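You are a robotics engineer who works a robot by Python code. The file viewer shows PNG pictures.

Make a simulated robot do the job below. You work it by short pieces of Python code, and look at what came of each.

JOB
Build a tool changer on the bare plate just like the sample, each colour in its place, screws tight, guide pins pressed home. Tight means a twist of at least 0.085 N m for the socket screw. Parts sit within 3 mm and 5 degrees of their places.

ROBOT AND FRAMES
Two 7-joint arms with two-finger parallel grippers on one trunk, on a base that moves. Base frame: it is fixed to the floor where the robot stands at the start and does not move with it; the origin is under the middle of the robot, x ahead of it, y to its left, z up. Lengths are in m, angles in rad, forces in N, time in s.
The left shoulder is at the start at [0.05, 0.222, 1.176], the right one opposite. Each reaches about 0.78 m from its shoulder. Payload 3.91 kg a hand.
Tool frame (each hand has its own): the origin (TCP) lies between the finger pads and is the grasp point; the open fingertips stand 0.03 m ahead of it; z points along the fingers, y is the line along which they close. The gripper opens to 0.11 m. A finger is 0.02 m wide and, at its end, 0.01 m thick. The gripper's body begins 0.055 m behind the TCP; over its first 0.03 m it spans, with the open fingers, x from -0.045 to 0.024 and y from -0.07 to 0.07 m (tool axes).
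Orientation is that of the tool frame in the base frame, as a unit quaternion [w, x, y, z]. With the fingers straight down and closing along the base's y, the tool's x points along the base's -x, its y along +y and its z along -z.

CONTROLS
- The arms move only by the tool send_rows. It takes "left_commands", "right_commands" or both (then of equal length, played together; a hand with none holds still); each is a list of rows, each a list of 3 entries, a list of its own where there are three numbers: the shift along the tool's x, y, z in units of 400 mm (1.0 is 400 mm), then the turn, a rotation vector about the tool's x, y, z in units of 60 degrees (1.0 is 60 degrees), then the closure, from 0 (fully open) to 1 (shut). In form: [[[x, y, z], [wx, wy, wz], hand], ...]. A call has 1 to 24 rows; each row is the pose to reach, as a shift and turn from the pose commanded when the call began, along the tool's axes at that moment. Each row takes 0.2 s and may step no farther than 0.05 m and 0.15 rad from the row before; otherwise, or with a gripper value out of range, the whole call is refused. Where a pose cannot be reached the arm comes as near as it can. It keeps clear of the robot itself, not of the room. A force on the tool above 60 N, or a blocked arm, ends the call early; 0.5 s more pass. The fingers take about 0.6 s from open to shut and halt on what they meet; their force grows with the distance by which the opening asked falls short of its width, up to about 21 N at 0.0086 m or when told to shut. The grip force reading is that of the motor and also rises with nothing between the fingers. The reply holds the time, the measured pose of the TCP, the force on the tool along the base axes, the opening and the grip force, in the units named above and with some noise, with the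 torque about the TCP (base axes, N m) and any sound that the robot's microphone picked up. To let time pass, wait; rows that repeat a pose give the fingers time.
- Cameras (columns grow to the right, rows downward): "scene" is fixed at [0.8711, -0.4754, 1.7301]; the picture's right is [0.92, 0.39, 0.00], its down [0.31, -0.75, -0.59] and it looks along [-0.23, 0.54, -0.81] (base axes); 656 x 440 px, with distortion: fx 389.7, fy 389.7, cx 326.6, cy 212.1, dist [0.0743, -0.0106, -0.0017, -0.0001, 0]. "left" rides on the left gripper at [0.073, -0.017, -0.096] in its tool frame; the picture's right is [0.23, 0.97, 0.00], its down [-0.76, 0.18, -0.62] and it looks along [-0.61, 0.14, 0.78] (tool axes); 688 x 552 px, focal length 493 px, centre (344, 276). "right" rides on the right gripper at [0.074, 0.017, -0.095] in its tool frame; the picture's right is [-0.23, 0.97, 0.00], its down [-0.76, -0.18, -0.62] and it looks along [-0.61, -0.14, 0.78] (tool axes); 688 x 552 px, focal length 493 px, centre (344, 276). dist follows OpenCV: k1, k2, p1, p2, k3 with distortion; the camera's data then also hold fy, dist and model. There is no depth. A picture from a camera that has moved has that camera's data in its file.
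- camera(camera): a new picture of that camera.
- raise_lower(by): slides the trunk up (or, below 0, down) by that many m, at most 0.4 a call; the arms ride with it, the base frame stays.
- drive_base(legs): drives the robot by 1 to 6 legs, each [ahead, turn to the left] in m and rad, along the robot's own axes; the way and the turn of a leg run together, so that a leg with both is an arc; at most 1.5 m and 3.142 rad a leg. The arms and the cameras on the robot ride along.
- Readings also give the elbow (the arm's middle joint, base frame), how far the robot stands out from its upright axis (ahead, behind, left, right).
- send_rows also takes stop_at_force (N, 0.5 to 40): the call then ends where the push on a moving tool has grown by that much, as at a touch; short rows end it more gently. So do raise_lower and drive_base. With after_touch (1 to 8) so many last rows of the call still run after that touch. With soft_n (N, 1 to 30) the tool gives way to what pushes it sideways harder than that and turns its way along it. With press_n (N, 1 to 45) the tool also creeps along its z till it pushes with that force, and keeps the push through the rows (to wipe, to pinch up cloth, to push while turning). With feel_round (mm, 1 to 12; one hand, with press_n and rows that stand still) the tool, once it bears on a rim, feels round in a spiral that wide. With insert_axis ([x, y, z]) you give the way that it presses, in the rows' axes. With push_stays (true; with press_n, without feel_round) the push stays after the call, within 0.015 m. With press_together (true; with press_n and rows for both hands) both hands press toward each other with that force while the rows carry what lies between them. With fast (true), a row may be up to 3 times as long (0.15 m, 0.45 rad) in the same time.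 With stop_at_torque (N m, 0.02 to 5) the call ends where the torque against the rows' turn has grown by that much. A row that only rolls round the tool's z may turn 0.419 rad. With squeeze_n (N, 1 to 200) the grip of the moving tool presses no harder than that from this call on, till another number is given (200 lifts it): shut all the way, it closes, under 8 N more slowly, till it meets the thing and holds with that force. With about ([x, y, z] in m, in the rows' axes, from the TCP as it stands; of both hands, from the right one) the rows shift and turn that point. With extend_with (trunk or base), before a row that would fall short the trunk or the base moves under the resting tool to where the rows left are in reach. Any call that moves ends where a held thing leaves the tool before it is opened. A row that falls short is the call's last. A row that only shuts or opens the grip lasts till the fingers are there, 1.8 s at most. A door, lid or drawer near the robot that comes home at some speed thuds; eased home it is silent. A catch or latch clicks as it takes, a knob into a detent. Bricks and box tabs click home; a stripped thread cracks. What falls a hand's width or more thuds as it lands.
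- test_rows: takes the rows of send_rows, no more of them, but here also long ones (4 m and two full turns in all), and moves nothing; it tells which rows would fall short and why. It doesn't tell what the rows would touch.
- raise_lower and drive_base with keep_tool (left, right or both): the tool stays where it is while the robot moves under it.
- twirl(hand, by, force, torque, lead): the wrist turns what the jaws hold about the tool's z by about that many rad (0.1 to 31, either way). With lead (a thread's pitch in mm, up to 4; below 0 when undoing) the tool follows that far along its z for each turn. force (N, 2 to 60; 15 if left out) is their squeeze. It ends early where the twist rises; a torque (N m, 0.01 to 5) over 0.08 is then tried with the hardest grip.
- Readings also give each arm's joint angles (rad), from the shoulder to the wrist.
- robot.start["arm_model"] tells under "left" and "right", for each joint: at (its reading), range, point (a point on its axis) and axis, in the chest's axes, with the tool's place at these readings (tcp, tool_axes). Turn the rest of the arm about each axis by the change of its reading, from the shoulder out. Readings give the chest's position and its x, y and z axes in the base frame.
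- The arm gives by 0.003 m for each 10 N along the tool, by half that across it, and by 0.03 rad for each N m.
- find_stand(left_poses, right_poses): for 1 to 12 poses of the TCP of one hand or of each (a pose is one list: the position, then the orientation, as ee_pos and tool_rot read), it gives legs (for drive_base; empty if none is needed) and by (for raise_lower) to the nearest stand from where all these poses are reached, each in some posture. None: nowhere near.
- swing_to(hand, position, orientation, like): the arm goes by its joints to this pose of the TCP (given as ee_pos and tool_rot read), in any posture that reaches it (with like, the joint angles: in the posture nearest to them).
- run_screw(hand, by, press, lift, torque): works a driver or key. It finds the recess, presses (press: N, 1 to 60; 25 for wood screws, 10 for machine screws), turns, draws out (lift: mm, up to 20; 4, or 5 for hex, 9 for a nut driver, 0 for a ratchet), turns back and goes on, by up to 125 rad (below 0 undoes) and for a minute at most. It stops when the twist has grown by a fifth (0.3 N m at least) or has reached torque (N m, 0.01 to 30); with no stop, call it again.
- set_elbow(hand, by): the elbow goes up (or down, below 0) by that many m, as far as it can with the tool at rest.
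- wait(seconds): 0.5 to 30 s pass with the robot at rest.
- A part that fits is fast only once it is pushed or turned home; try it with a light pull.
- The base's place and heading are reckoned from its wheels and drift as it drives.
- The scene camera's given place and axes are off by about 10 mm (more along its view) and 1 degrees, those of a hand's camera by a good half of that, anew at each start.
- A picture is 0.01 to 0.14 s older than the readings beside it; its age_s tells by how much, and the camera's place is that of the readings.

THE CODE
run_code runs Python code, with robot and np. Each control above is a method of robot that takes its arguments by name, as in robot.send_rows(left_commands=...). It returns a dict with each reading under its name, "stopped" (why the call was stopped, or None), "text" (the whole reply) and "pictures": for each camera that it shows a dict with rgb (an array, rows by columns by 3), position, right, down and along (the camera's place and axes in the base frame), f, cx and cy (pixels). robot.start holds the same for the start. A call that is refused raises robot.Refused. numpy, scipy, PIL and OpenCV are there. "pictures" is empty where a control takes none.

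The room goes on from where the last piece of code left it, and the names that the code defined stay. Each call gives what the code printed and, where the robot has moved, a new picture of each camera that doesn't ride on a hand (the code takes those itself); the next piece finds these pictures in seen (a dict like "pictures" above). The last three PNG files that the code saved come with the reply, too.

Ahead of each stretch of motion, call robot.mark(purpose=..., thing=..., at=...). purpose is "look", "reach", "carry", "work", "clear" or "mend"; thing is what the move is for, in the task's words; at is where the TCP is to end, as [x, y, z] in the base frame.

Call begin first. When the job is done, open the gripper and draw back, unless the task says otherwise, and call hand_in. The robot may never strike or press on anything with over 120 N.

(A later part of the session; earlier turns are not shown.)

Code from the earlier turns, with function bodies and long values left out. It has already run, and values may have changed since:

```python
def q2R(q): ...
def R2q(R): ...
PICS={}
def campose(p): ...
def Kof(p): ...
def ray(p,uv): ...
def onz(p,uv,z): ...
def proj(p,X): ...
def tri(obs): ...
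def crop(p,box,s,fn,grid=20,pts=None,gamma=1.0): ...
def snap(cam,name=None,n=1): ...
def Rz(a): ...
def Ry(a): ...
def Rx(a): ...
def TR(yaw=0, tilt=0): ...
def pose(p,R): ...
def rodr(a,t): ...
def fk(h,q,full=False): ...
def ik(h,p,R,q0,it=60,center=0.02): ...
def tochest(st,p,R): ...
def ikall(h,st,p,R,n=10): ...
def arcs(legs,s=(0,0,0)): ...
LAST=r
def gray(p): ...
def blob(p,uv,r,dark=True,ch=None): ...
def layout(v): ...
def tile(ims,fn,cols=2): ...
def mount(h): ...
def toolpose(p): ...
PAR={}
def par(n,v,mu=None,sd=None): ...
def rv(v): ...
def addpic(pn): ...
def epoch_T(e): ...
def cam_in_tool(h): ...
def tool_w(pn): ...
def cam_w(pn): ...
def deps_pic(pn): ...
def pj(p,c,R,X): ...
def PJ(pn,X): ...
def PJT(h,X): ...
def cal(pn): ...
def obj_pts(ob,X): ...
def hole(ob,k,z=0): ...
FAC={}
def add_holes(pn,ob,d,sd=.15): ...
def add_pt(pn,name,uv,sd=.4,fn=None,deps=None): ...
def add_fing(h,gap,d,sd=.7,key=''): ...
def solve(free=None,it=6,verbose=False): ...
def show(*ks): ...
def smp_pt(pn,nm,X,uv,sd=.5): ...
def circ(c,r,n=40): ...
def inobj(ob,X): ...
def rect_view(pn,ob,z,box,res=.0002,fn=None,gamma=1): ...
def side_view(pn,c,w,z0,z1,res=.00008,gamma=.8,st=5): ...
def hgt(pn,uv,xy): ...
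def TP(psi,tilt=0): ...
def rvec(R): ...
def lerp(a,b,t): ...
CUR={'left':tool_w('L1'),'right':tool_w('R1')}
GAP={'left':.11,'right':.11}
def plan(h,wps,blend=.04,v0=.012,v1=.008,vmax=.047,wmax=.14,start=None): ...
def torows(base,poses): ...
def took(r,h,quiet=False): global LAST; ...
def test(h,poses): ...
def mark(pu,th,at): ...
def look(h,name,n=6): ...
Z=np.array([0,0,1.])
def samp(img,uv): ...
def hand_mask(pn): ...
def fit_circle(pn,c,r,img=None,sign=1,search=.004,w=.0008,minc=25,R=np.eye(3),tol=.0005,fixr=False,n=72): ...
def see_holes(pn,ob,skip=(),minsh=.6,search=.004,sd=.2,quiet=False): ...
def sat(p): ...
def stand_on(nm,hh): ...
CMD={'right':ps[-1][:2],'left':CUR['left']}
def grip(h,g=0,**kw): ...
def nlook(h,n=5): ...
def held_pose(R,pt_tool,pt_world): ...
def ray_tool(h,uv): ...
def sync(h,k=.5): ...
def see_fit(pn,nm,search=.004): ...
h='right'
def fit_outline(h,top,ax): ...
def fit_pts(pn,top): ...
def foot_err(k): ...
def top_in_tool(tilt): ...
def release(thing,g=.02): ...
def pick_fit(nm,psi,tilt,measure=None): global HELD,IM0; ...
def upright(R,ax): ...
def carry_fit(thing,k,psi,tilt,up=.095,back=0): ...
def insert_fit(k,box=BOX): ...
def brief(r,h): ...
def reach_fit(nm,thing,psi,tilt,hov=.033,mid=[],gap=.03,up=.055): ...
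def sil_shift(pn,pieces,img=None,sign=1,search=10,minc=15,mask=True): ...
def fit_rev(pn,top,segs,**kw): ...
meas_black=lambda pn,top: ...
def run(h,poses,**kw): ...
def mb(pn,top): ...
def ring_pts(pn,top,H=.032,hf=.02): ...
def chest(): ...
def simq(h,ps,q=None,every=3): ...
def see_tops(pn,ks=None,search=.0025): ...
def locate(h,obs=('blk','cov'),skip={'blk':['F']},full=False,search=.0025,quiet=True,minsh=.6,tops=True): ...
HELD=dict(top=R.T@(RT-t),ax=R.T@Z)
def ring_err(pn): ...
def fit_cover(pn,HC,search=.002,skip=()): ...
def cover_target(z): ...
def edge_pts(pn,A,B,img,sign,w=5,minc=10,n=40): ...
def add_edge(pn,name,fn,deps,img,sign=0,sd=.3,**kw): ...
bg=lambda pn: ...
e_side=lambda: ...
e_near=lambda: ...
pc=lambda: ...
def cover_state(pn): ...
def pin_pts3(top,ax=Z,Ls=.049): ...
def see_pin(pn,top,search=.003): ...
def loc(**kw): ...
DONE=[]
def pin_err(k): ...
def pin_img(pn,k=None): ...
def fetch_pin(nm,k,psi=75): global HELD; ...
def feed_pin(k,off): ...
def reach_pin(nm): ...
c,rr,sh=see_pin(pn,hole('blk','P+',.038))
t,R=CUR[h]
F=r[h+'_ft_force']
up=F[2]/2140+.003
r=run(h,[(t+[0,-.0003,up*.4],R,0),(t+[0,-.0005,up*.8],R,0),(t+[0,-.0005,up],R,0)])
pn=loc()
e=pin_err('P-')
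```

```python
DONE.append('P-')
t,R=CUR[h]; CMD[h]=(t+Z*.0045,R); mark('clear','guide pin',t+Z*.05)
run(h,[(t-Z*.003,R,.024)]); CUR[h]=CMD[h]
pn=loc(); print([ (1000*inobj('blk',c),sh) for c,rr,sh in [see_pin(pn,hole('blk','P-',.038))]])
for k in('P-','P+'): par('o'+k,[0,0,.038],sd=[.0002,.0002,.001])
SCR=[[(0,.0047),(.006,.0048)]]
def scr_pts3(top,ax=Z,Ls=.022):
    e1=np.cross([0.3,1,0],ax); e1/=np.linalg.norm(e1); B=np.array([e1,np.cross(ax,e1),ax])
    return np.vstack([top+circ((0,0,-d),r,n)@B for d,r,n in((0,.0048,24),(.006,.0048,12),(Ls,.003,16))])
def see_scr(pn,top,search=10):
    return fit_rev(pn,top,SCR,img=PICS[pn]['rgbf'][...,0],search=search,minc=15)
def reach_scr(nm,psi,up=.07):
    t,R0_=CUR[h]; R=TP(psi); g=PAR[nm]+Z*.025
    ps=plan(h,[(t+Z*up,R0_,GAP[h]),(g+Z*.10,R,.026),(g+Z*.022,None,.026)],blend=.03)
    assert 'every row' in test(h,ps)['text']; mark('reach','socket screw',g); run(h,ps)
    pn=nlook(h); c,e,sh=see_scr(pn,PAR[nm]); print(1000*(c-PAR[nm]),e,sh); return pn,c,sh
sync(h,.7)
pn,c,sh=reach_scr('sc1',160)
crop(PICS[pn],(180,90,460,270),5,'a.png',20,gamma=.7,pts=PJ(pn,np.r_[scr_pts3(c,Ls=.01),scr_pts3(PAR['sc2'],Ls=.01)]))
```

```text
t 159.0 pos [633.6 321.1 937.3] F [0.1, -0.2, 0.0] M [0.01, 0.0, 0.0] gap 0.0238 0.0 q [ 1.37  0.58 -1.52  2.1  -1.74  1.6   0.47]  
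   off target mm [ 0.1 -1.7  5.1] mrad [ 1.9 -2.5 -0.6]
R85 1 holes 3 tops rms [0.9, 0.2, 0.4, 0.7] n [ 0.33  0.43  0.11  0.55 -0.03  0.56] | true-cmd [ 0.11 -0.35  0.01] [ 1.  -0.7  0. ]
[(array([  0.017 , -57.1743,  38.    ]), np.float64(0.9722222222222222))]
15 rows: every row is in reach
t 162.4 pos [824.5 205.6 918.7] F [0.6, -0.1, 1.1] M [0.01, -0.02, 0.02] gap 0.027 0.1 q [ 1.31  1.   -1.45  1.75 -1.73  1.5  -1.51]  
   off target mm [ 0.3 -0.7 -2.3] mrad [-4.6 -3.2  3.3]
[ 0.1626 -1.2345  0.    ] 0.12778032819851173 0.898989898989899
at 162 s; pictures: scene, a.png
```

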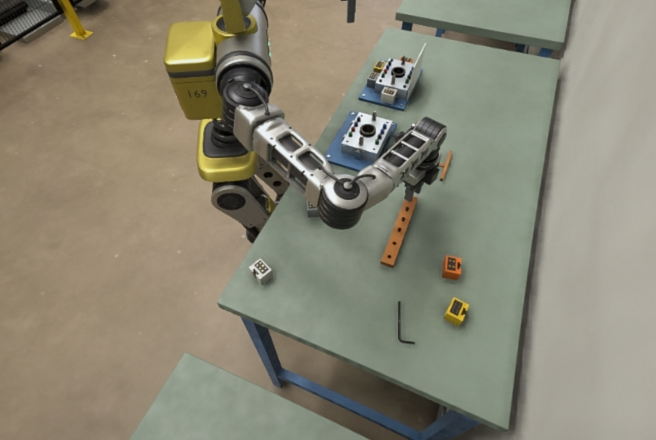

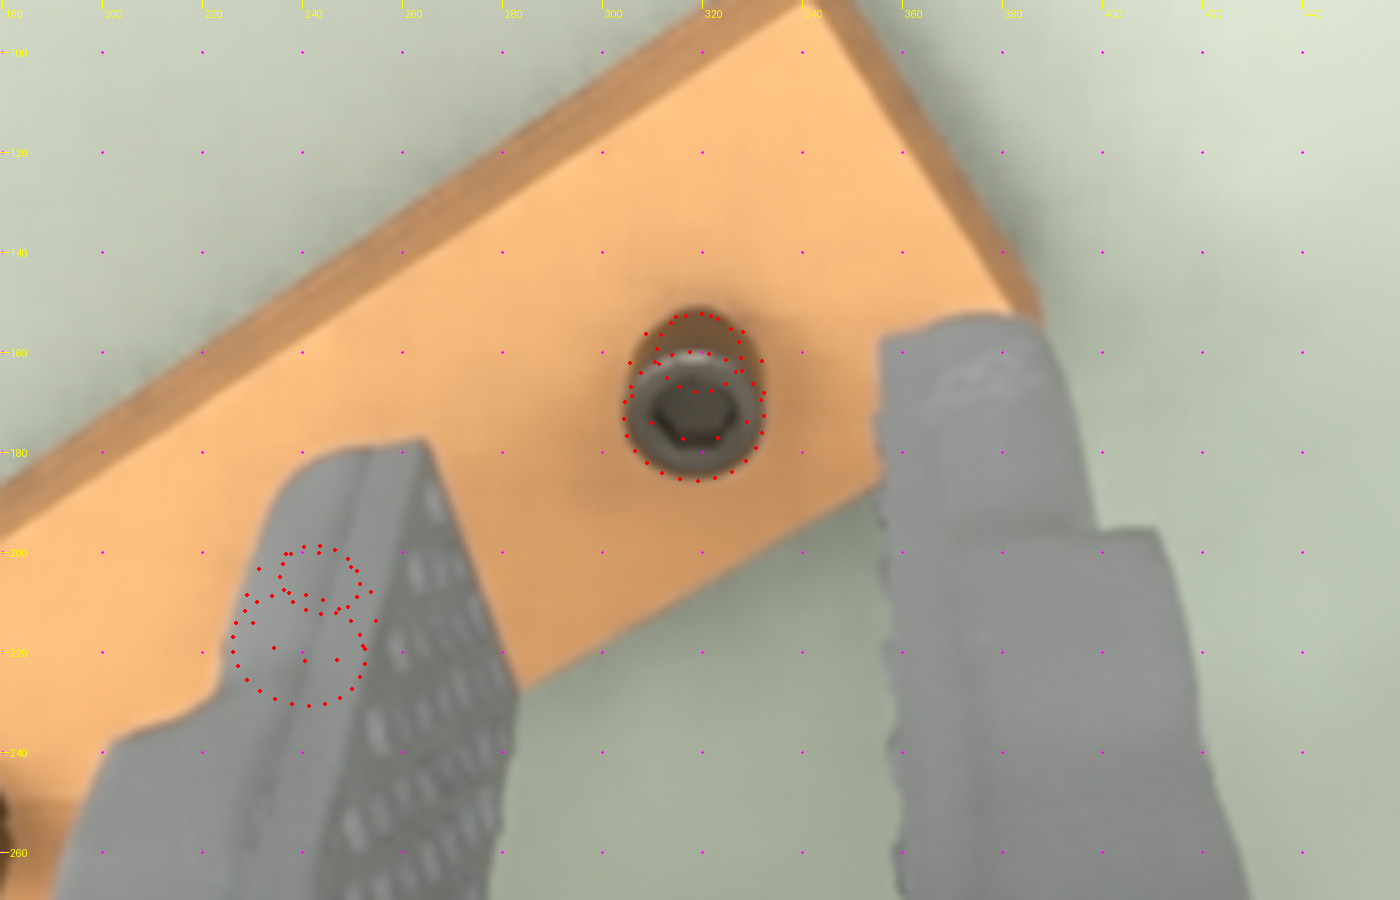

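```python
for k in('sc1','sc2','sc3'):
    c2,e,sh=see_scr('R27',PAR[k],4); add_pt('R27',k,PJ('R27',c2)[0],.25); FAC.pop(('R9',k),None); FAC.pop(('R1',k),None)
c2,e,sh=see_scr('R68',PAR['sc4'],4); add_pt('R68','sc4',PJ('R68',c2)[0],.25)
add_pt(pn,'sc1',PJ(pn,c)[0],.2); solve(); show('sc1','sc2','sc3','sc4','he_right'); CUR[h]=tool_w(pn)
LS=.022
def scr_err(k):
    t,R=CUR[h]; e=t+R@(HELD['top']-LS*HELD['ax'])-hole('blk',k,.006); print('tip-hole',(1000*e).round(2),'lean',(1000*(R@HELD['ax'])[:2]).round(1),'top over cover',round(1000*((t+R@HELD['top'])[2]-PAR['cov2'][2]),2)); return e
def scr_img(pn): return crop(PICS[pn],(285,130,355,225),8,None,10,gamma=.6,pts=PJT(h,scr_pts3(HELD['top'],HELD['ax'],LS)))
def fetch_scr(nm,k,psi0,psi1):
    global HELD
    sync(h,.7); R=TP(psi0); g=PAR[nm]+Z*.0238
    run(h,plan(h,[(g+Z*.012,R,.022),(g,None,.018)],blend=.005))
    pn=nlook(h); c,rr,sh=see_scr(pn,PAR[nm],8); print(1000*(c-PAR[nm]),rr,sh); assert sh>.5
    add_pt(pn,nm,PJ(pn,c)[0],.2); solve([nm,'n_'+pn]); t,R=tool_w(pn); x=R.T@(PAR[nm]-t); print('in tool',1000*x); assert np.abs(x[:2]).max()<.0025
    CUR[h]=(t,R); d=R@(x-[0,0,.0238])
    if np.linalg.norm(d)>.0005: run(h,[(t+d,R,.016),(t+d,R,0)]); x=np.array([0,0,.0238])
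    else: grip(h)
    HELD=dict(top=x*[1,0,1],ax=(R.T@Z)*[1,0,1]); a=scr_img(nlook(h))
    CUR[h]=CMD[h]; t,R1=CUR[h]
    R=TP(psi1); tgt=held_pose(R,HELD['top'],hole('blk',k,.006+LS+.012))
    ps=plan(h,[(t+Z*.115,None),(tgt+Z*.04,R),(tgt,R)],blend=[.045,.025],v0=.004,vmax=.04)
    assert 'every row' in test(h,ps)['text']; mark('carry','socket screw',tgt-Z*.018); run(h,ps)
    pn=loc(); scr_err(k); tile([a,scr_img(pn)],'a.png'); return pn
pn=fetch_scr('sc1','Sf-',160,262); crop(PICS[pn],(0,0,688,400),1.5,'b.png',0)
```

```text
sc1 [824.22 205.93 874.03] +- [0.46 0.38 0.91]
sc2 [824.41 169.74 874.03] +- [0.48 0.56 0.92]
sc3 [824.6  133.57 874.04] +- [0.49 0.73 0.92]
sc4 [824.62  98.07 874.02] +- [0.35 0.3  0.93]
he_right [ -0.31   7.39 -13.83  -7.76   3.3   -2.05] +- [0.1  0.09 0.24 0.32 0.35 0.5 ]
t 163.4 pos [824.4 207.  897.8] F [-0.3, -0.7, -0.3] M [0.0, -0.02, -0.01] gap 0.02 0.1 q [ 1.28  0.99 -1.47  1.73 -1.76  1.46 -1.52]  
   off target mm [ 0.2  1.1 -0. ] mrad [-4.6 -3.2  5.3]
[-0.3508  1.0411  0.    ] 0.02646508645099836 0.6454545454545455
in tool [-0.0759  0.2402 24.1876]
t 163.9 pos [824.5 206.8 897.8] F [1.0, -0.2, 0.2] M [0.0, 0.01, -0.01] gap 0.0088 20.4 q [ 1.27  0.99 -1.47  1.73 -1.75  1.45 -1.51]  ['right_mean force: [0.02, -0.26, 0.59]']
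   off target mm [ 0.5  0.9 -0.4] mrad [ 6.5  2.7 -6.2]
21 rows: every row is in reach
t 168.5 pos [675.8 318.8 961.2] F [0.3, -0.1, -0.3] M [0.02, -0.01, 0.0] gap 0.0088 21.5 q [ 1.42  0.65 -1.48  2.02 -1.68  1.62 -2.68]  
   off target mm [0.5 0.8 1.6] mrad [ 1.3 -1.5  2.4]
R89 2 holes 3 tops rms [0.4, 0.5, 0.2, 1.1] n [-0.17 -0.54  0.18  0.05  0.3  -0.44] | true-cmd [ 0.26 -0.49  1.88] [ 1.5 -0.6  1.6]
tip-hole [ 0.28 -0.51 13.88] lean [-0.   2.9] top over cover 35.74
at 169 s; pictures: scene, a.png, b.png
```

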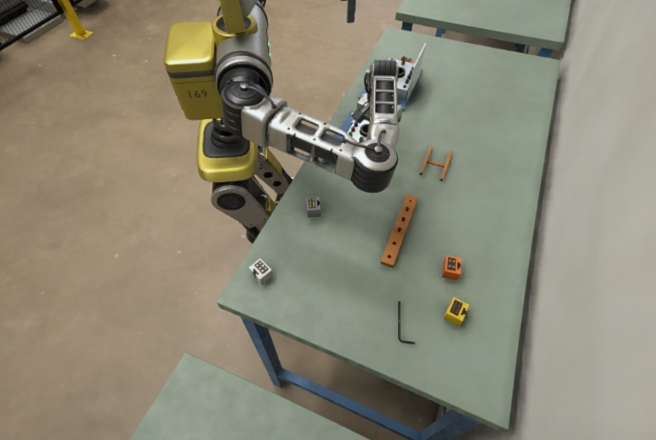

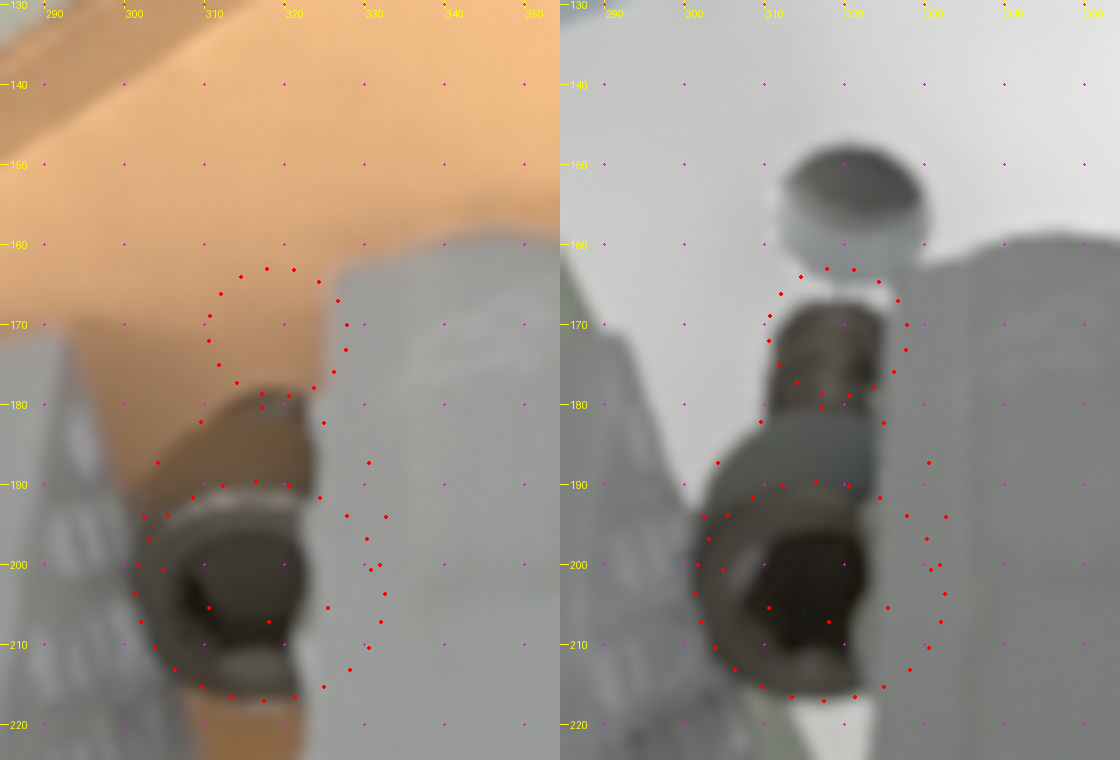

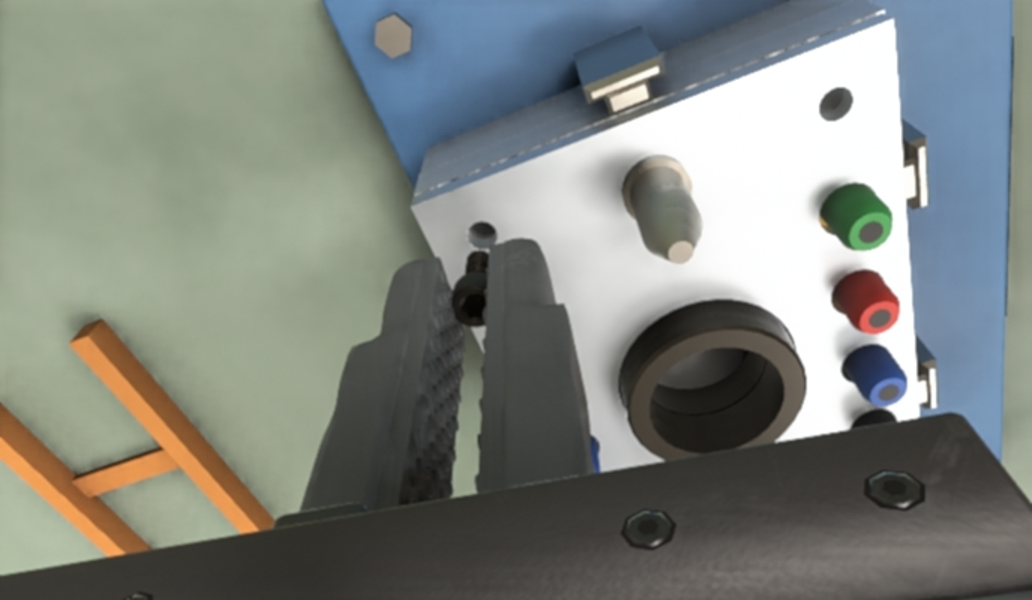

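```python
for key in list(FAC):
    if isinstance(key,tuple) and key[0][0]=='R' and key[0][1:].isdigit():
        n=int(key[0][1:])
        if (key[1]=='cov2' and n<82) or (key[1].startswith('top') and n<67): FAC.pop(key)
par('zpin',[.0375],sd=[.001])
def see_pins(pn,search=.002):
    n=0
    for k in('P-','P+'):
        f=lambda k=k:hole('blk',k,PAR['zpin'][0]); c,rr,sh=see_pin(pn,f(),search)
        if sh>.7: add_pt(pn,'top'+k,PJ(pn,c)[0],.4,fn=f,deps=['blk','zpin']); n+=1
    return n
print([see_pins(q) for q in('R80','R81','R82','R83','R84','R85','R89')], add_edge('R89','ps',e_side,['blk','plate'],bg('R89')))
solve(verbose=1.3); show('cov2','blk','zpin','he_right')
def loc(full=False,search=.0025):
    pn=nlook(h,4); k=len(see_holes(pn,'cov2',['F','C']+DONE,search=search,quiet=True)); k2=see_tops(pn,search=search)+see_pins(pn,search)
    solve(None if full else ['n_'+pn],it=4); CUR[h]=tool_w(pn)
    print(pn,k,'holes',k2,'tops rms max',max([0]+[round(float(np.sqrt(np.mean(f()**2))),1) for kk,(f,d) in FAC.items() if kk[0]==pn]),'| true-cmd',(1000*(CUR[h][0]-CMD[h][0])).round(2),(1000*rvec(CUR[h][1]@CMD[h][1].T)).round(1))
    return pn
LS=.020; CUR[h]=tool_w('R89')
def feed_scr(k):
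    off=(hole('cov2',k)-hole('blk',k))*[.5,.5,0]; print('off',off*1000)
    sync(h,.7); R=upright(CUR[h][1],np.array([0,0,-1.]))
    run(h,plan(h,[(held_pose(R,HELD['top']-LS*HELD['ax'],hole('blk',k,.006+.002))+off,R)],v0=.008,v1=.004))
    DONE.append(k); pn=loc(); e=scr_err(k); t,R=CUR[h]; a=scr_img(pn)
    c=t-e+off; run(h,[(c+Z*z,R,0) for z in(.001,-.002,-.005,-.009)],stop_at_force=3.5)
    pn=loc(); e=scr_err(k); tile([a,scr_img(pn)],'a.png'); return e
e=feed_scr('Sf-')
```

```text
[0, 0, 0, 0, 0, 1, 0] 0
{('S0', 'green1'): 1.5}
cov2 [633.44 380.29 901.32   6.28] +- [0.11 0.12 0.26 0.93]
blk [632.96 379.87 895.29   6.67] +- [0.08 0.08 0.25 0.53]
zpin [36.87] +- [0.26]
he_right [ -0.28   7.42 -13.74  -7.47   3.24  -2.02] +- [0.1  0.09 0.25 0.35 0.39 0.52]
off [0.2254 0.1988 0.    ]
t 169.4 pos [676.4 318.2 946.8] F [-0.7, -0.8, -1.0] M [0.0, -0.01, 0.01] gap 0.0088 21.0 q [ 1.4   0.65 -1.5   2.01 -1.71  1.59 -2.68]  
   off target mm [ 0.8 -0.2 -0.7] mrad [ 1.3 -1.5  0.9]
R90 1 holes 2 tops rms max 0.3 | true-cmd [ 0.26  0.21 -0.3 ] [ 1.3 -0.  -0. ]
tip-hole [0.48 0.46 1.7 ] lean [0.6 3.1] top over cover 21.66
t 170.6 pos [675.9 318.5 937.5] F [0.4, -0.3, -0.2] M [0.03, 0.04, 0.01] gap 0.0089 20.9 q [ 1.38  0.65 -1.52  2.   -1.74  1.58 -2.69]  
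   off target mm [0.3 0.2 1. ] mrad [ 0.1 -1.5  0.9]
R91 1 holes 2 tops rms max 0.7 | true-cmd [0.74 0.6  0.42] [ 1.7 -1.1 -0.1]
tip-hole [ 0.76  0.6  -8.28] lean [-0.5  2.7] top over cover 11.68
at 171 s; pictures: scene, a.png
```

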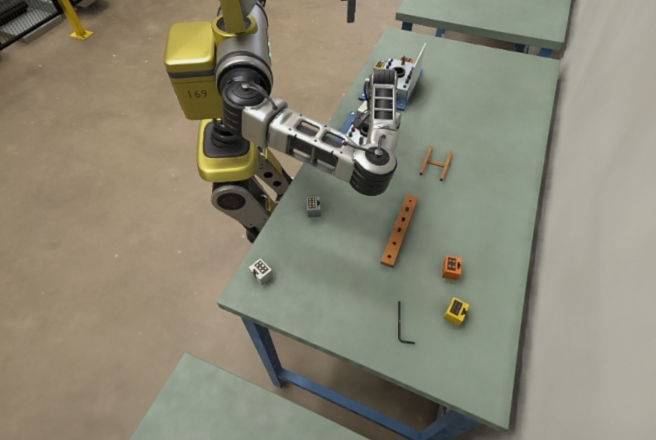

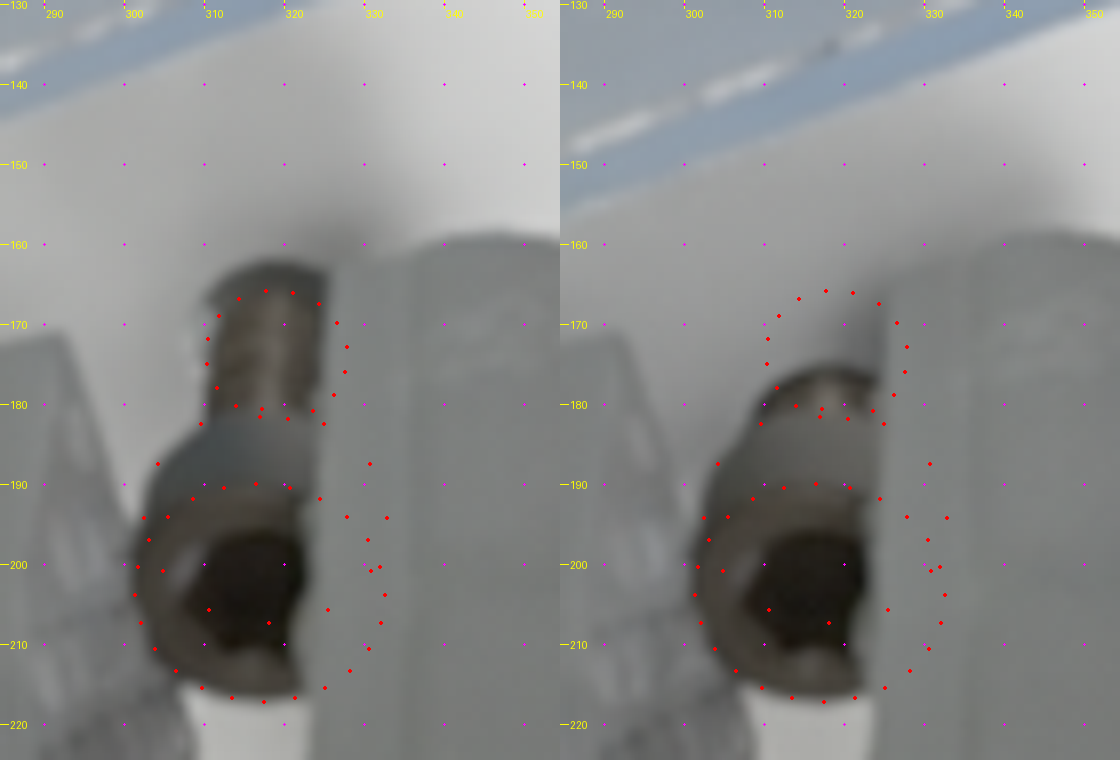

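```python
t,R=CUR[h]; c=t+[-.0006,-.0004,0]
run(h,[(c-Z*z,R,0) for z in(.0005,.002,.004)],stop_at_force=3)
pn=loc(); e=scr_err('Sf-'); scr_img(pn).save('a.png')
```

```text
t 171.8 pos [676.  318.1 934.7] F [-0.6, 0.3, 0.6] M [0.04, 0.02, 0.03] gap 0.0089 21.0 q [ 1.37  0.65 -1.52  2.   -1.74  1.57 -2.68] stopped in row 3 (right hand): the force on the tool changed by as much as was asked; the commanded pose now l 
   off target mm [ 0.5 -0.2  1.5] mrad [-0.4 -0.4  1. ]
R92 1 holes 2 tops rms max 0.3 | true-cmd [ 0.64  0.69 -0.31] [ 1.6 -0.5 -0.2]
tip-hole [  0.03   0.27 -11.09] lean [0.1 2.8] top over cover 8.88
at 172 s; pictures: scene, a.png
```

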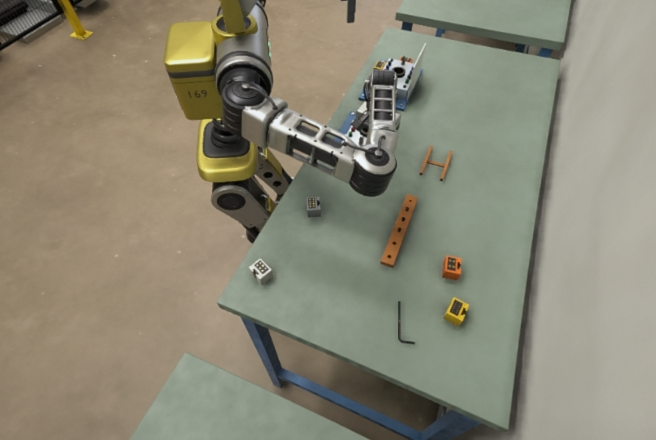

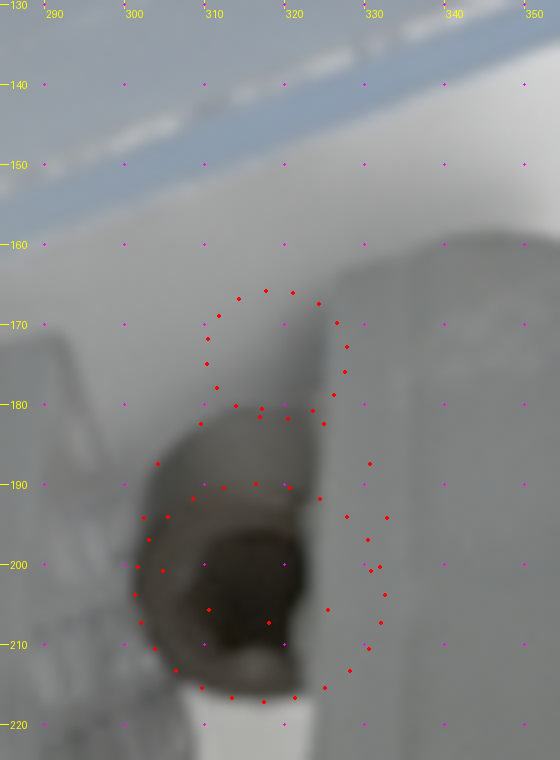

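```python
def roll(ang,dz=0,g=0,dxy=(0,0),step=.41,pre=0,**kw):
    t,R=CUR[h]; n=int(np.ceil(abs(ang)/step)); ax=R[:,2]
    ps=[(t+np.array([*dxy,0])*min(1,i/3)+ax*(pre*min(1,i/2)+dz*i/n),R@rv([0,0,ang*i/n]),g) for i in range(1,n+1)]
    return run(h,ps,**kw)
mark('work','socket screw',CUR[h][0]-Z*.003)
r=roll(5.45,.0009,pre=.001,stop_at_torque=.08)
pn=loc(); e=scr_err('Sf-'); scr_img(pn).save('a.png')
```

```text
t 175.2 pos [674.5 317.  932.7] F [-1.2, 2.1, 0.7] M [0.1, -0.02, 0.04] gap 0.0088 21.4 q [ 1.07  0.6  -1.18  2.   -1.9   1.81  2.71]  
   off target mm [-0.9 -1.4  0.2] mrad [ 2.7  5.1 -8.4]
R93 1 holes 0 tops rms max 0.1 | true-cmd [ 0.44  0.11 -0.09] [ 5.3  5.3 -9.6]
tip-hole [ -0.42  -0.14 -12.77] lean [ 2.5 -1.9] top over cover 7.19
at 175 s; pictures: scene, a.png
```

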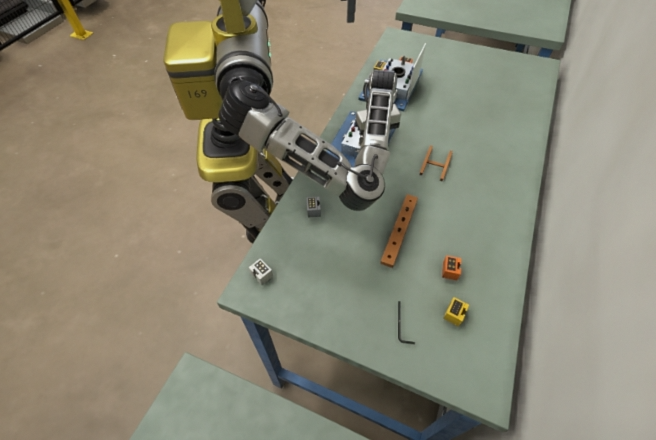

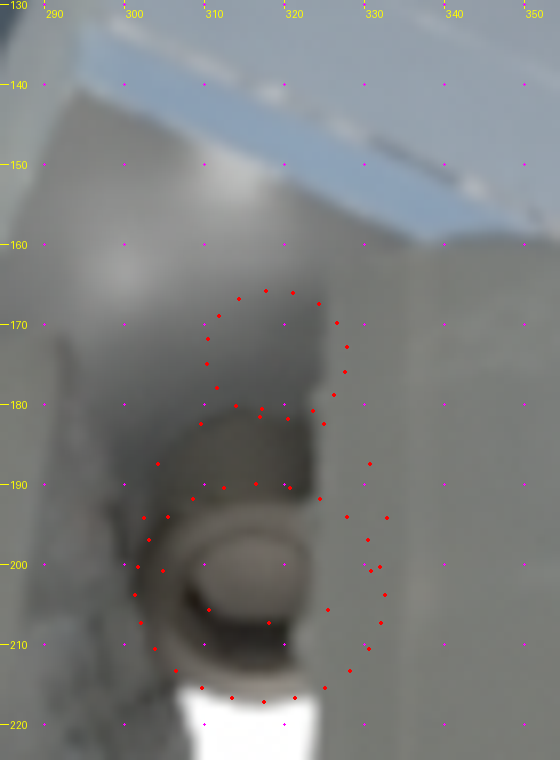

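```python
def rewind(k,ztip=.0016,q7=-2.7):
    """open a little, roll back, centre on the screw with the tips ztip over the cover"""
    t,R=CUR[h]; d=hole('blk',k,.006+.030+ztip)-t
    run(h,[(t,R,.0127)]); CUR[h]=(t,R)
    r=roll(q7-LAST[h+'_joint angles'][6],0,g=.0127,dxy=d[:2],pre=-d[2],stop_at_force=7)
    pn=loc(); t,R=CUR[h]; print('tips-hole',(1000*(t+R[:,2]*.03-hole('blk',k,.006))).round(2)); return pn
sync(h,.5)
pn=rewind('Sf-'); crop(PICS[pn],(285,150,355,235),9,'a.png',10,gamma=.5,pts=PJ(pn,scr_pts3(hole('blk','Sf-',.013),Ls=.007)))
```

```text
t 176.0 pos [675.5 317.8 933.4] F [-0.8, -0.4, 0.3] M [0.0, -0.01, -0.01] gap 0.013 0.0 q [ 1.08  0.6  -1.18  2.   -1.9   1.82  2.7 ]  ['right_mean force: [-0.13, 0.72, -0.05]']
   off target mm [0.5 0.1 0.6] mrad [-7.2  1.7  2.5]
t 179.3 pos [675.4 318.1 933.2] F [-0.3, -0.2, 0.3] M [0.01, -0.02, -0.01] gap 0.013 0.2 q [ 1.38  0.65 -1.54  2.01 -1.74  1.56 -2.63]  
   off target mm [ 0.  -0.1  0.3] mrad [-3.9 -1.1  1.2]
R94 1 holes 2 tops rms max 0.4 | true-cmd [ 0.33 -0.74 -0.12] [-3.1 -2.3  2.2]
tips-hole [ 0.31 -0.76  1.48]
at 179 s; pictures: scene, a.png
```

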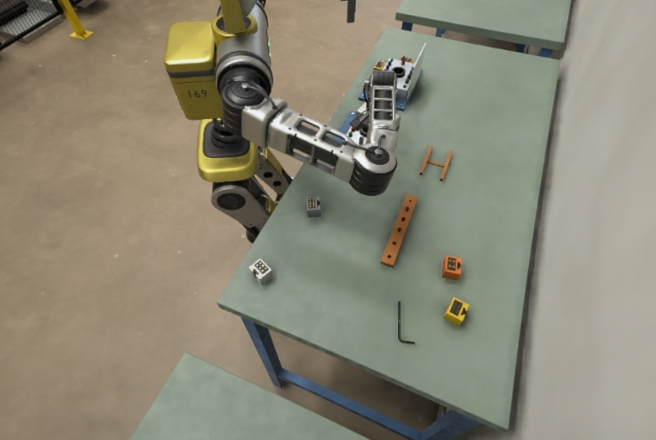

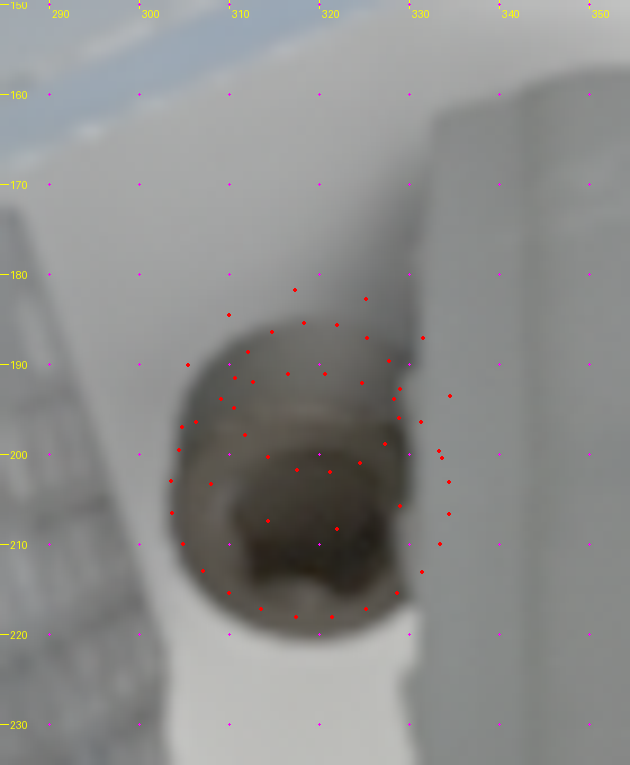

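```python
def stroke(k,ztip=.0016,tq=.08,dz=.0007):
    t,R=CUR[h]; d=hole('blk',k,.006+ztip)-(t+R[:,2]*.03)
    run(h,[(t+d,R,0)]); CUR[h]=(t+d,R)
    r=roll(2.7-LAST[h+'_joint angles'][6],dz,stop_at_torque=tq); CUR[h]=CMD[h]; return r
r=stroke('Sf-')
if not r['stopped']:
    pn=rewind('Sf-'); a=crop(PICS[pn],(285,150,355,235),7,'a.png',10,gamma=.5,pts=PJ(pn,scr_pts3(hole('blk','Sf-',.013),Ls=.007)))
    r=stroke('Sf-')
pn=loc(); scr_err('Sf-'); scr_img(pn).save('b.png')
```

```text
t 179.9 pos [675.7 317.4 932.4] F [-0.3, -1.8, 0.5] M [-0.06, 0.03, 0.01] gap 0.0087 21.2 q [ 1.38  0.65 -1.54  2.   -1.74  1.56 -2.63]  
   off target mm [ 0.3 -0.8 -0.5] mrad [-0.8  1.2 -1.1]
t 183.2 pos [674.8 318.5 931.3] F [0.2, -2.5, 0.4] M [-0.03, 0.03, 0.01] gap 0.0087 20.9 q [ 1.09  0.6  -1.2   2.   -1.89  1.8   2.64]  
   off target mm [-0.6  0.3 -0.9] mrad [-4.2  3.8 -6. ]
t 183.7 pos [674.7 319.9 932.1] F [0.4, -0.5, 0.0] M [-0.02, 0.01, 0.03] gap 0.0125 0.0 q [ 1.1   0.6  -1.21  2.   -1.89  1.8   2.64]  ['right_mean force: [-0.07, -0.84, -0.28]']
   off target mm [-0.4  1.  -0.2] mrad [-7.4  1.5  7. ]
t 187.0 pos [676.2 318.6 934.2] F [0.1, -0.1, -0.2] M [0.0, 0.0, -0.03] gap 0.0125 0.1 q [ 1.39  0.65 -1.55  2.   -1.74  1.55 -2.64]  
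   off target mm [0.8 0.4 1.3] mrad [-2.4  0.1  6.2]
R95 1 holes 2 tops rms max 1.2 | true-cmd [0.55 0.48 0.53] [-2.4 -1.1  4.1]
tips-hole [0.51 0.49 2.13]
t 188.0 pos [675.8 318.1 932.2] F [0.8, 0.7, 0.0] M [0.03, -0.02, 0.01] gap 0.0088 20.8 q [ 1.39  0.65 -1.55  2.   -1.74  1.55 -2.64]  
   off target mm [ 0.4 -0.1 -0.7] mrad [ 1.  -3.1  0.5]
t 191.3 pos [675.6 317.5 933.1] F [-0.5, 0.2, 2.7] M [-0.05, 0.03, 0.01] gap 0.0088 21.5 q [ 1.09  0.6  -1.2   2.   -1.9   1.8   2.64]  
   off target mm [ 0.2 -0.7  0.9] mrad [ 2.4 -0.5 -5.5]
R96 0 holes 0 tops rms max 0 | true-cmd [0.7  0.37 0.56] [ 0.8 -1.4 -0.8]
tip-hole [  0.14   0.02 -13.26] lean [-1.8 -0.2] top over cover 6.7
at 191 s; pictures: scene, a.png, b.png
```

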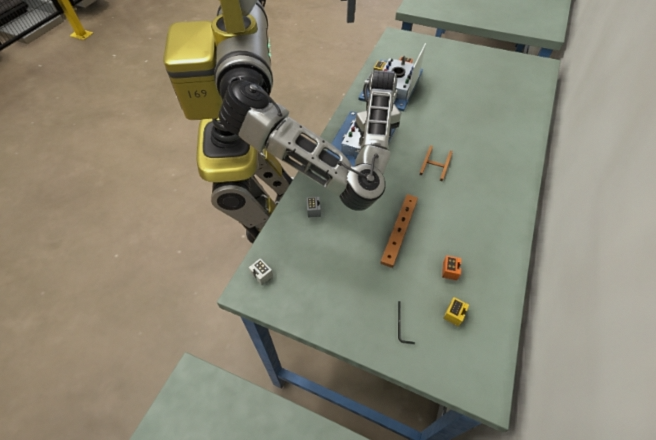

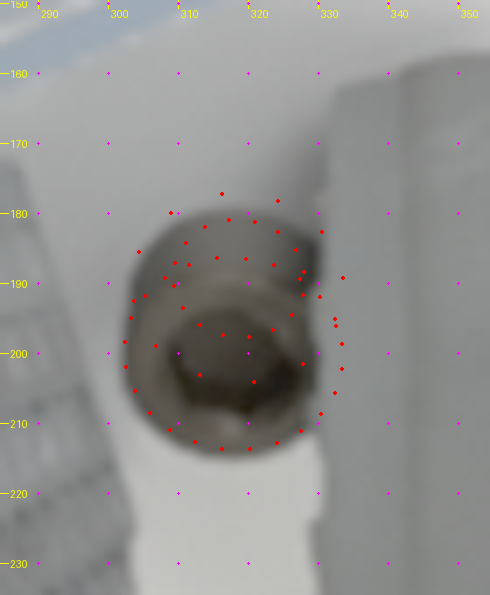

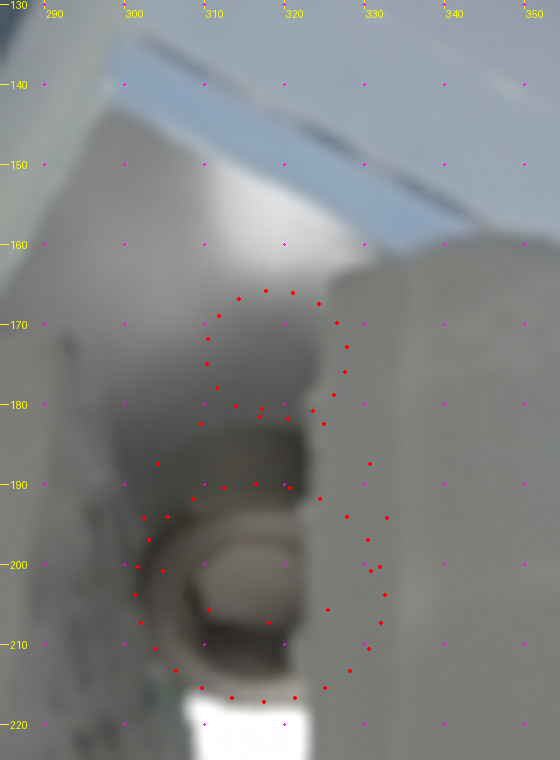

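```python
ims=[]
for i in range(3):
    sync(h,.3)
    pn=rewind('Sf-'); ims.append(crop(PICS[pn],(285,160,355,230),7,None,10,gamma=.5,pts=PJ(pn,scr_pts3(hole('blk','Sf-',.012),Ls=.006))))
    r=stroke('Sf-',dz=.0005)
    if r['stopped']: break
pn=loc(); ims.append(crop(PICS[pn],(285,160,355,230),7,None,10,gamma=.5,pts=PJ(pn,scr_pts3(hole('blk','Sf-',.012),Ls=.006)))); tile(ims,'a.png')
```

```text
t 192.0 pos [675.5 317.6 933.1] F [-0.8, 0.4, 2.8] M [-0.03, 0.0, -0.01] gap 0.0126 0.0 q [ 1.09  0.6  -1.2   2.   -1.9   1.8   2.64]  ['right_mean force: [0.16, 0.23, 2.74]']
   off target mm [ 0.4 -0.2  1.3] mrad [-0.3 -1.2 -3.7]
t 195.3 pos [675.7 319.  932.4] F [0.6, -0.4, 1.0] M [0.02, 0.0, 0.03] gap 0.0126 0.0 q [ 1.4   0.65 -1.55  2.   -1.73  1.55 -2.64]  
   off target mm [ 0.3  0.8 -0.5] mrad [-1.1  1.9  5.2]
R97 1 holes 2 tops rms max 2.8 | true-cmd [ 0.56  0.71 -0.12] [-3.1  2.5  2.1]
tips-hole [0.42 0.7  1.48]
t 195.8 pos [675.6 319.  932.3] F [-0.5, 2.0, -0.2] M [0.07, 0.02, 0.03] gap 0.0085 20.9 q [ 1.4   0.65 -1.55  2.   -1.73  1.55 -2.65]  
   off target mm [ 0.1  0.8 -0.6] mrad [ 2.  -0.7  4.4]
t 199.0 pos [675.5 318.6 931.9] F [-1.2, 1.9, 0.1] M [0.06, 0.04, -0.02] gap 0.0085 20.5 q [ 1.1   0.61 -1.21  2.01 -1.89  1.78  2.65]  
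   off target mm [-0.   0.4 -0.5] mrad [ 8.1 -1.6 -5.3]
t 199.8 pos [676.  317.4 931.5] F [0.3, 0.0, 0.9] M [-0.01, -0.04, -0.01] gap 0.0127 0.2 q [ 1.1   0.61 -1.22  2.   -1.89  1.79  2.65]  ['right_mean force: [-0.46, 1.04, -0.36]']
   off target mm [ 1.1 -0.1 -1. ] mrad [-5.5 -3.3 -0.6]
t 203.1 pos [674.6 317.9 932.3] F [-0.4, -0.7, 0.2] M [0.02, -0.03, -0.01] gap 0.0127 0.1 q [ 1.4   0.65 -1.55  2.   -1.73  1.55 -2.65]  
   off target mm [-0.8 -0.3 -0.6] mrad [-2.6  0.6  7.8]
R98 1 holes 2 tops rms max 1.5 | true-cmd [-0.03  0.21 -0.  ] [-2.8  0.2  6.3]
tips-hole [-0.1   0.21  1.6 ]
t 203.7 pos [675.  317.8 932.4] F [0.5, -0.8, 0.0] M [-0.01, -0.01, -0.06] gap 0.009 21.3 q [ 1.4   0.65 -1.55  2.   -1.73  1.55 -2.64]  
   off target mm [-0.4 -0.4 -0.5] mrad [  1.5  -1.2 -11.2]
t 206.6 pos [674.8 317.8 931.9] F [-0.2, 1.4, -0.1] M [-0.01, 0.02, 0.01] gap 0.0084 20.7 q [ 1.2   0.63 -1.32  2.   -1.83  1.71  1.42] stopped in row 13 (right hand): the torque grew by the amount asked; the commanded pose is now the measured on 
   off target mm [-0.6 -0.4 -0.5] mrad [   5.9    2.9 1237. ]
R99 0 holes 2 tops rms max 1.4 | true-cmd [ 0.66 -0.12  1.24] [ 0.4 -0.9  0.9]
at 207 s; pictures: scene, a.png
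```

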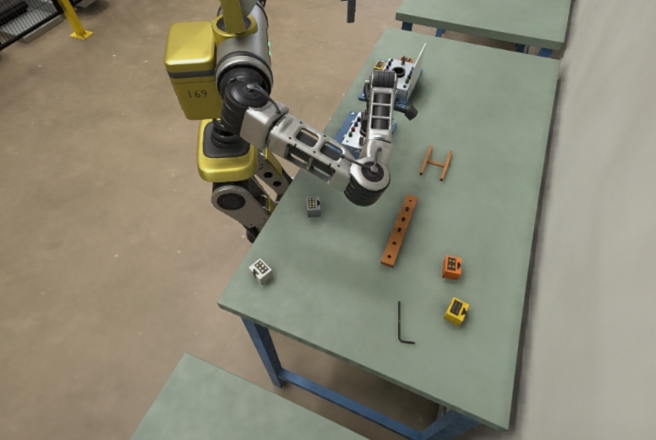

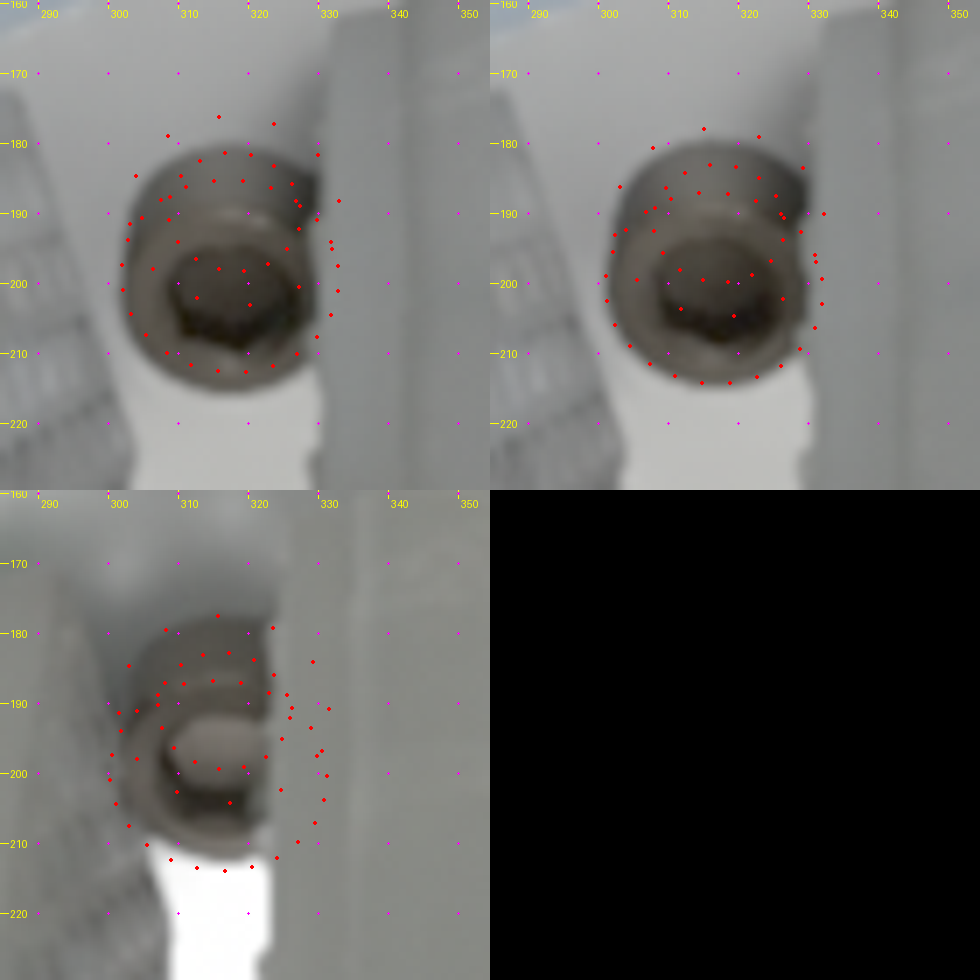

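```python
a=crop(PICS[pn],(290,170,340,220),12,None,10,gamma=.5)
r=roll(.7,0,step=.1,stop_at_torque=.16)
M=[r[h+'_wrist_torque']]
for i in range(3): r=robot.wait(seconds=.5); M.append(r[h+'_wrist_torque'])
print(np.array(M)); took(r,h)
pn=loc(); tile([a,crop(PICS[pn],(290,170,340,220),12,None,10,gamma=.5)],'a.png')
```

```text
t 209.1 pos [675.  317.9 932. ] F [0.4, 3.5, -0.2] M [0.1, -0.01, 0.01] gap 0.0091 21.3 q [ 1.15  0.62 -1.26  2.   -1.86  1.75  2.1 ]  
   off target mm [-0.5  0.2 -1.1] mrad [-0.5 -1.4  2.9]
[[ 0.1  -0.01  0.01]
 [ 0.04 -0.05 -0.02]
 [ 0.11 -0.01  0.01]
 [ 0.09 -0.01  0.01]]
t 210.6 pos [675.  317.9 932. ] F [0.4, 3.0, -0.2] M [0.09, -0.01, 0.01] gap 0.009 20.8 q [ 1.15  0.62 -1.26  2.   -1.86  1.76  2.1 ]  ['right_mean force: [0.85, 2.8, -0.17]']
R100 1 holes 2 tops rms max 1.2 | true-cmd [0.26 0.3  1.07] [-0.2 -3.8  1.3]
at 211 s; pictures: scene, a.png
```

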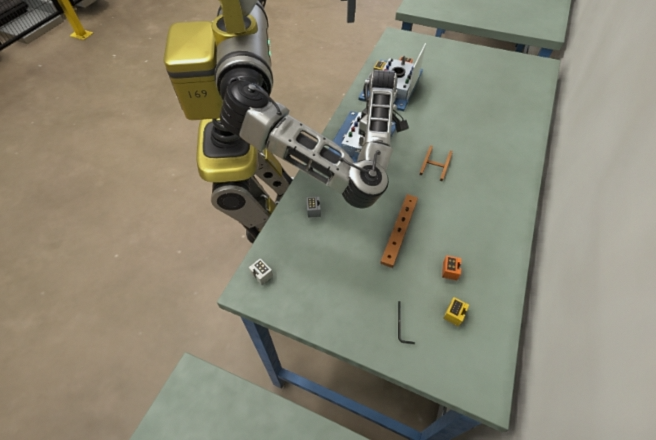

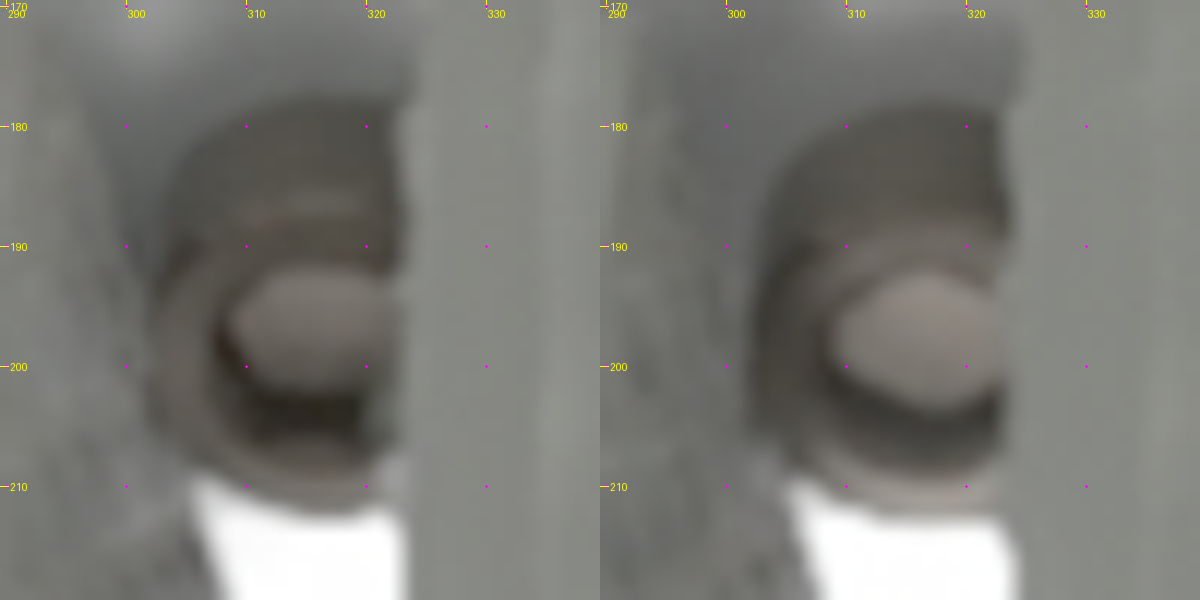

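```python
r=roll(.8,0,step=.2,dxy=(.0001,.0004),stop_at_torque=.11); print(r['stopped'])
pn=loc(); crop(PICS[pn],(290,170,340,220),12,'a.png',10,gamma=.5)
```

```text
t 212.1 pos [674.8 318.3 932. ] F [2.8, 2.1, 0.8] M [0.02, -0.04, 0.09] gap 0.0092 21.1 q [ 1.08  0.6  -1.19  2.   -1.9   1.81  2.88]  
   off target mm [-0.4 -0.2 -1. ] mrad [-0.1  2.   3.1]
None
R101 1 holes 0 tops rms max 0.3 | true-cmd [-0.19  0.35  0.51] [ 0.3 -3.2  5.1]
at 212 s; pictures: scene, a.png
```

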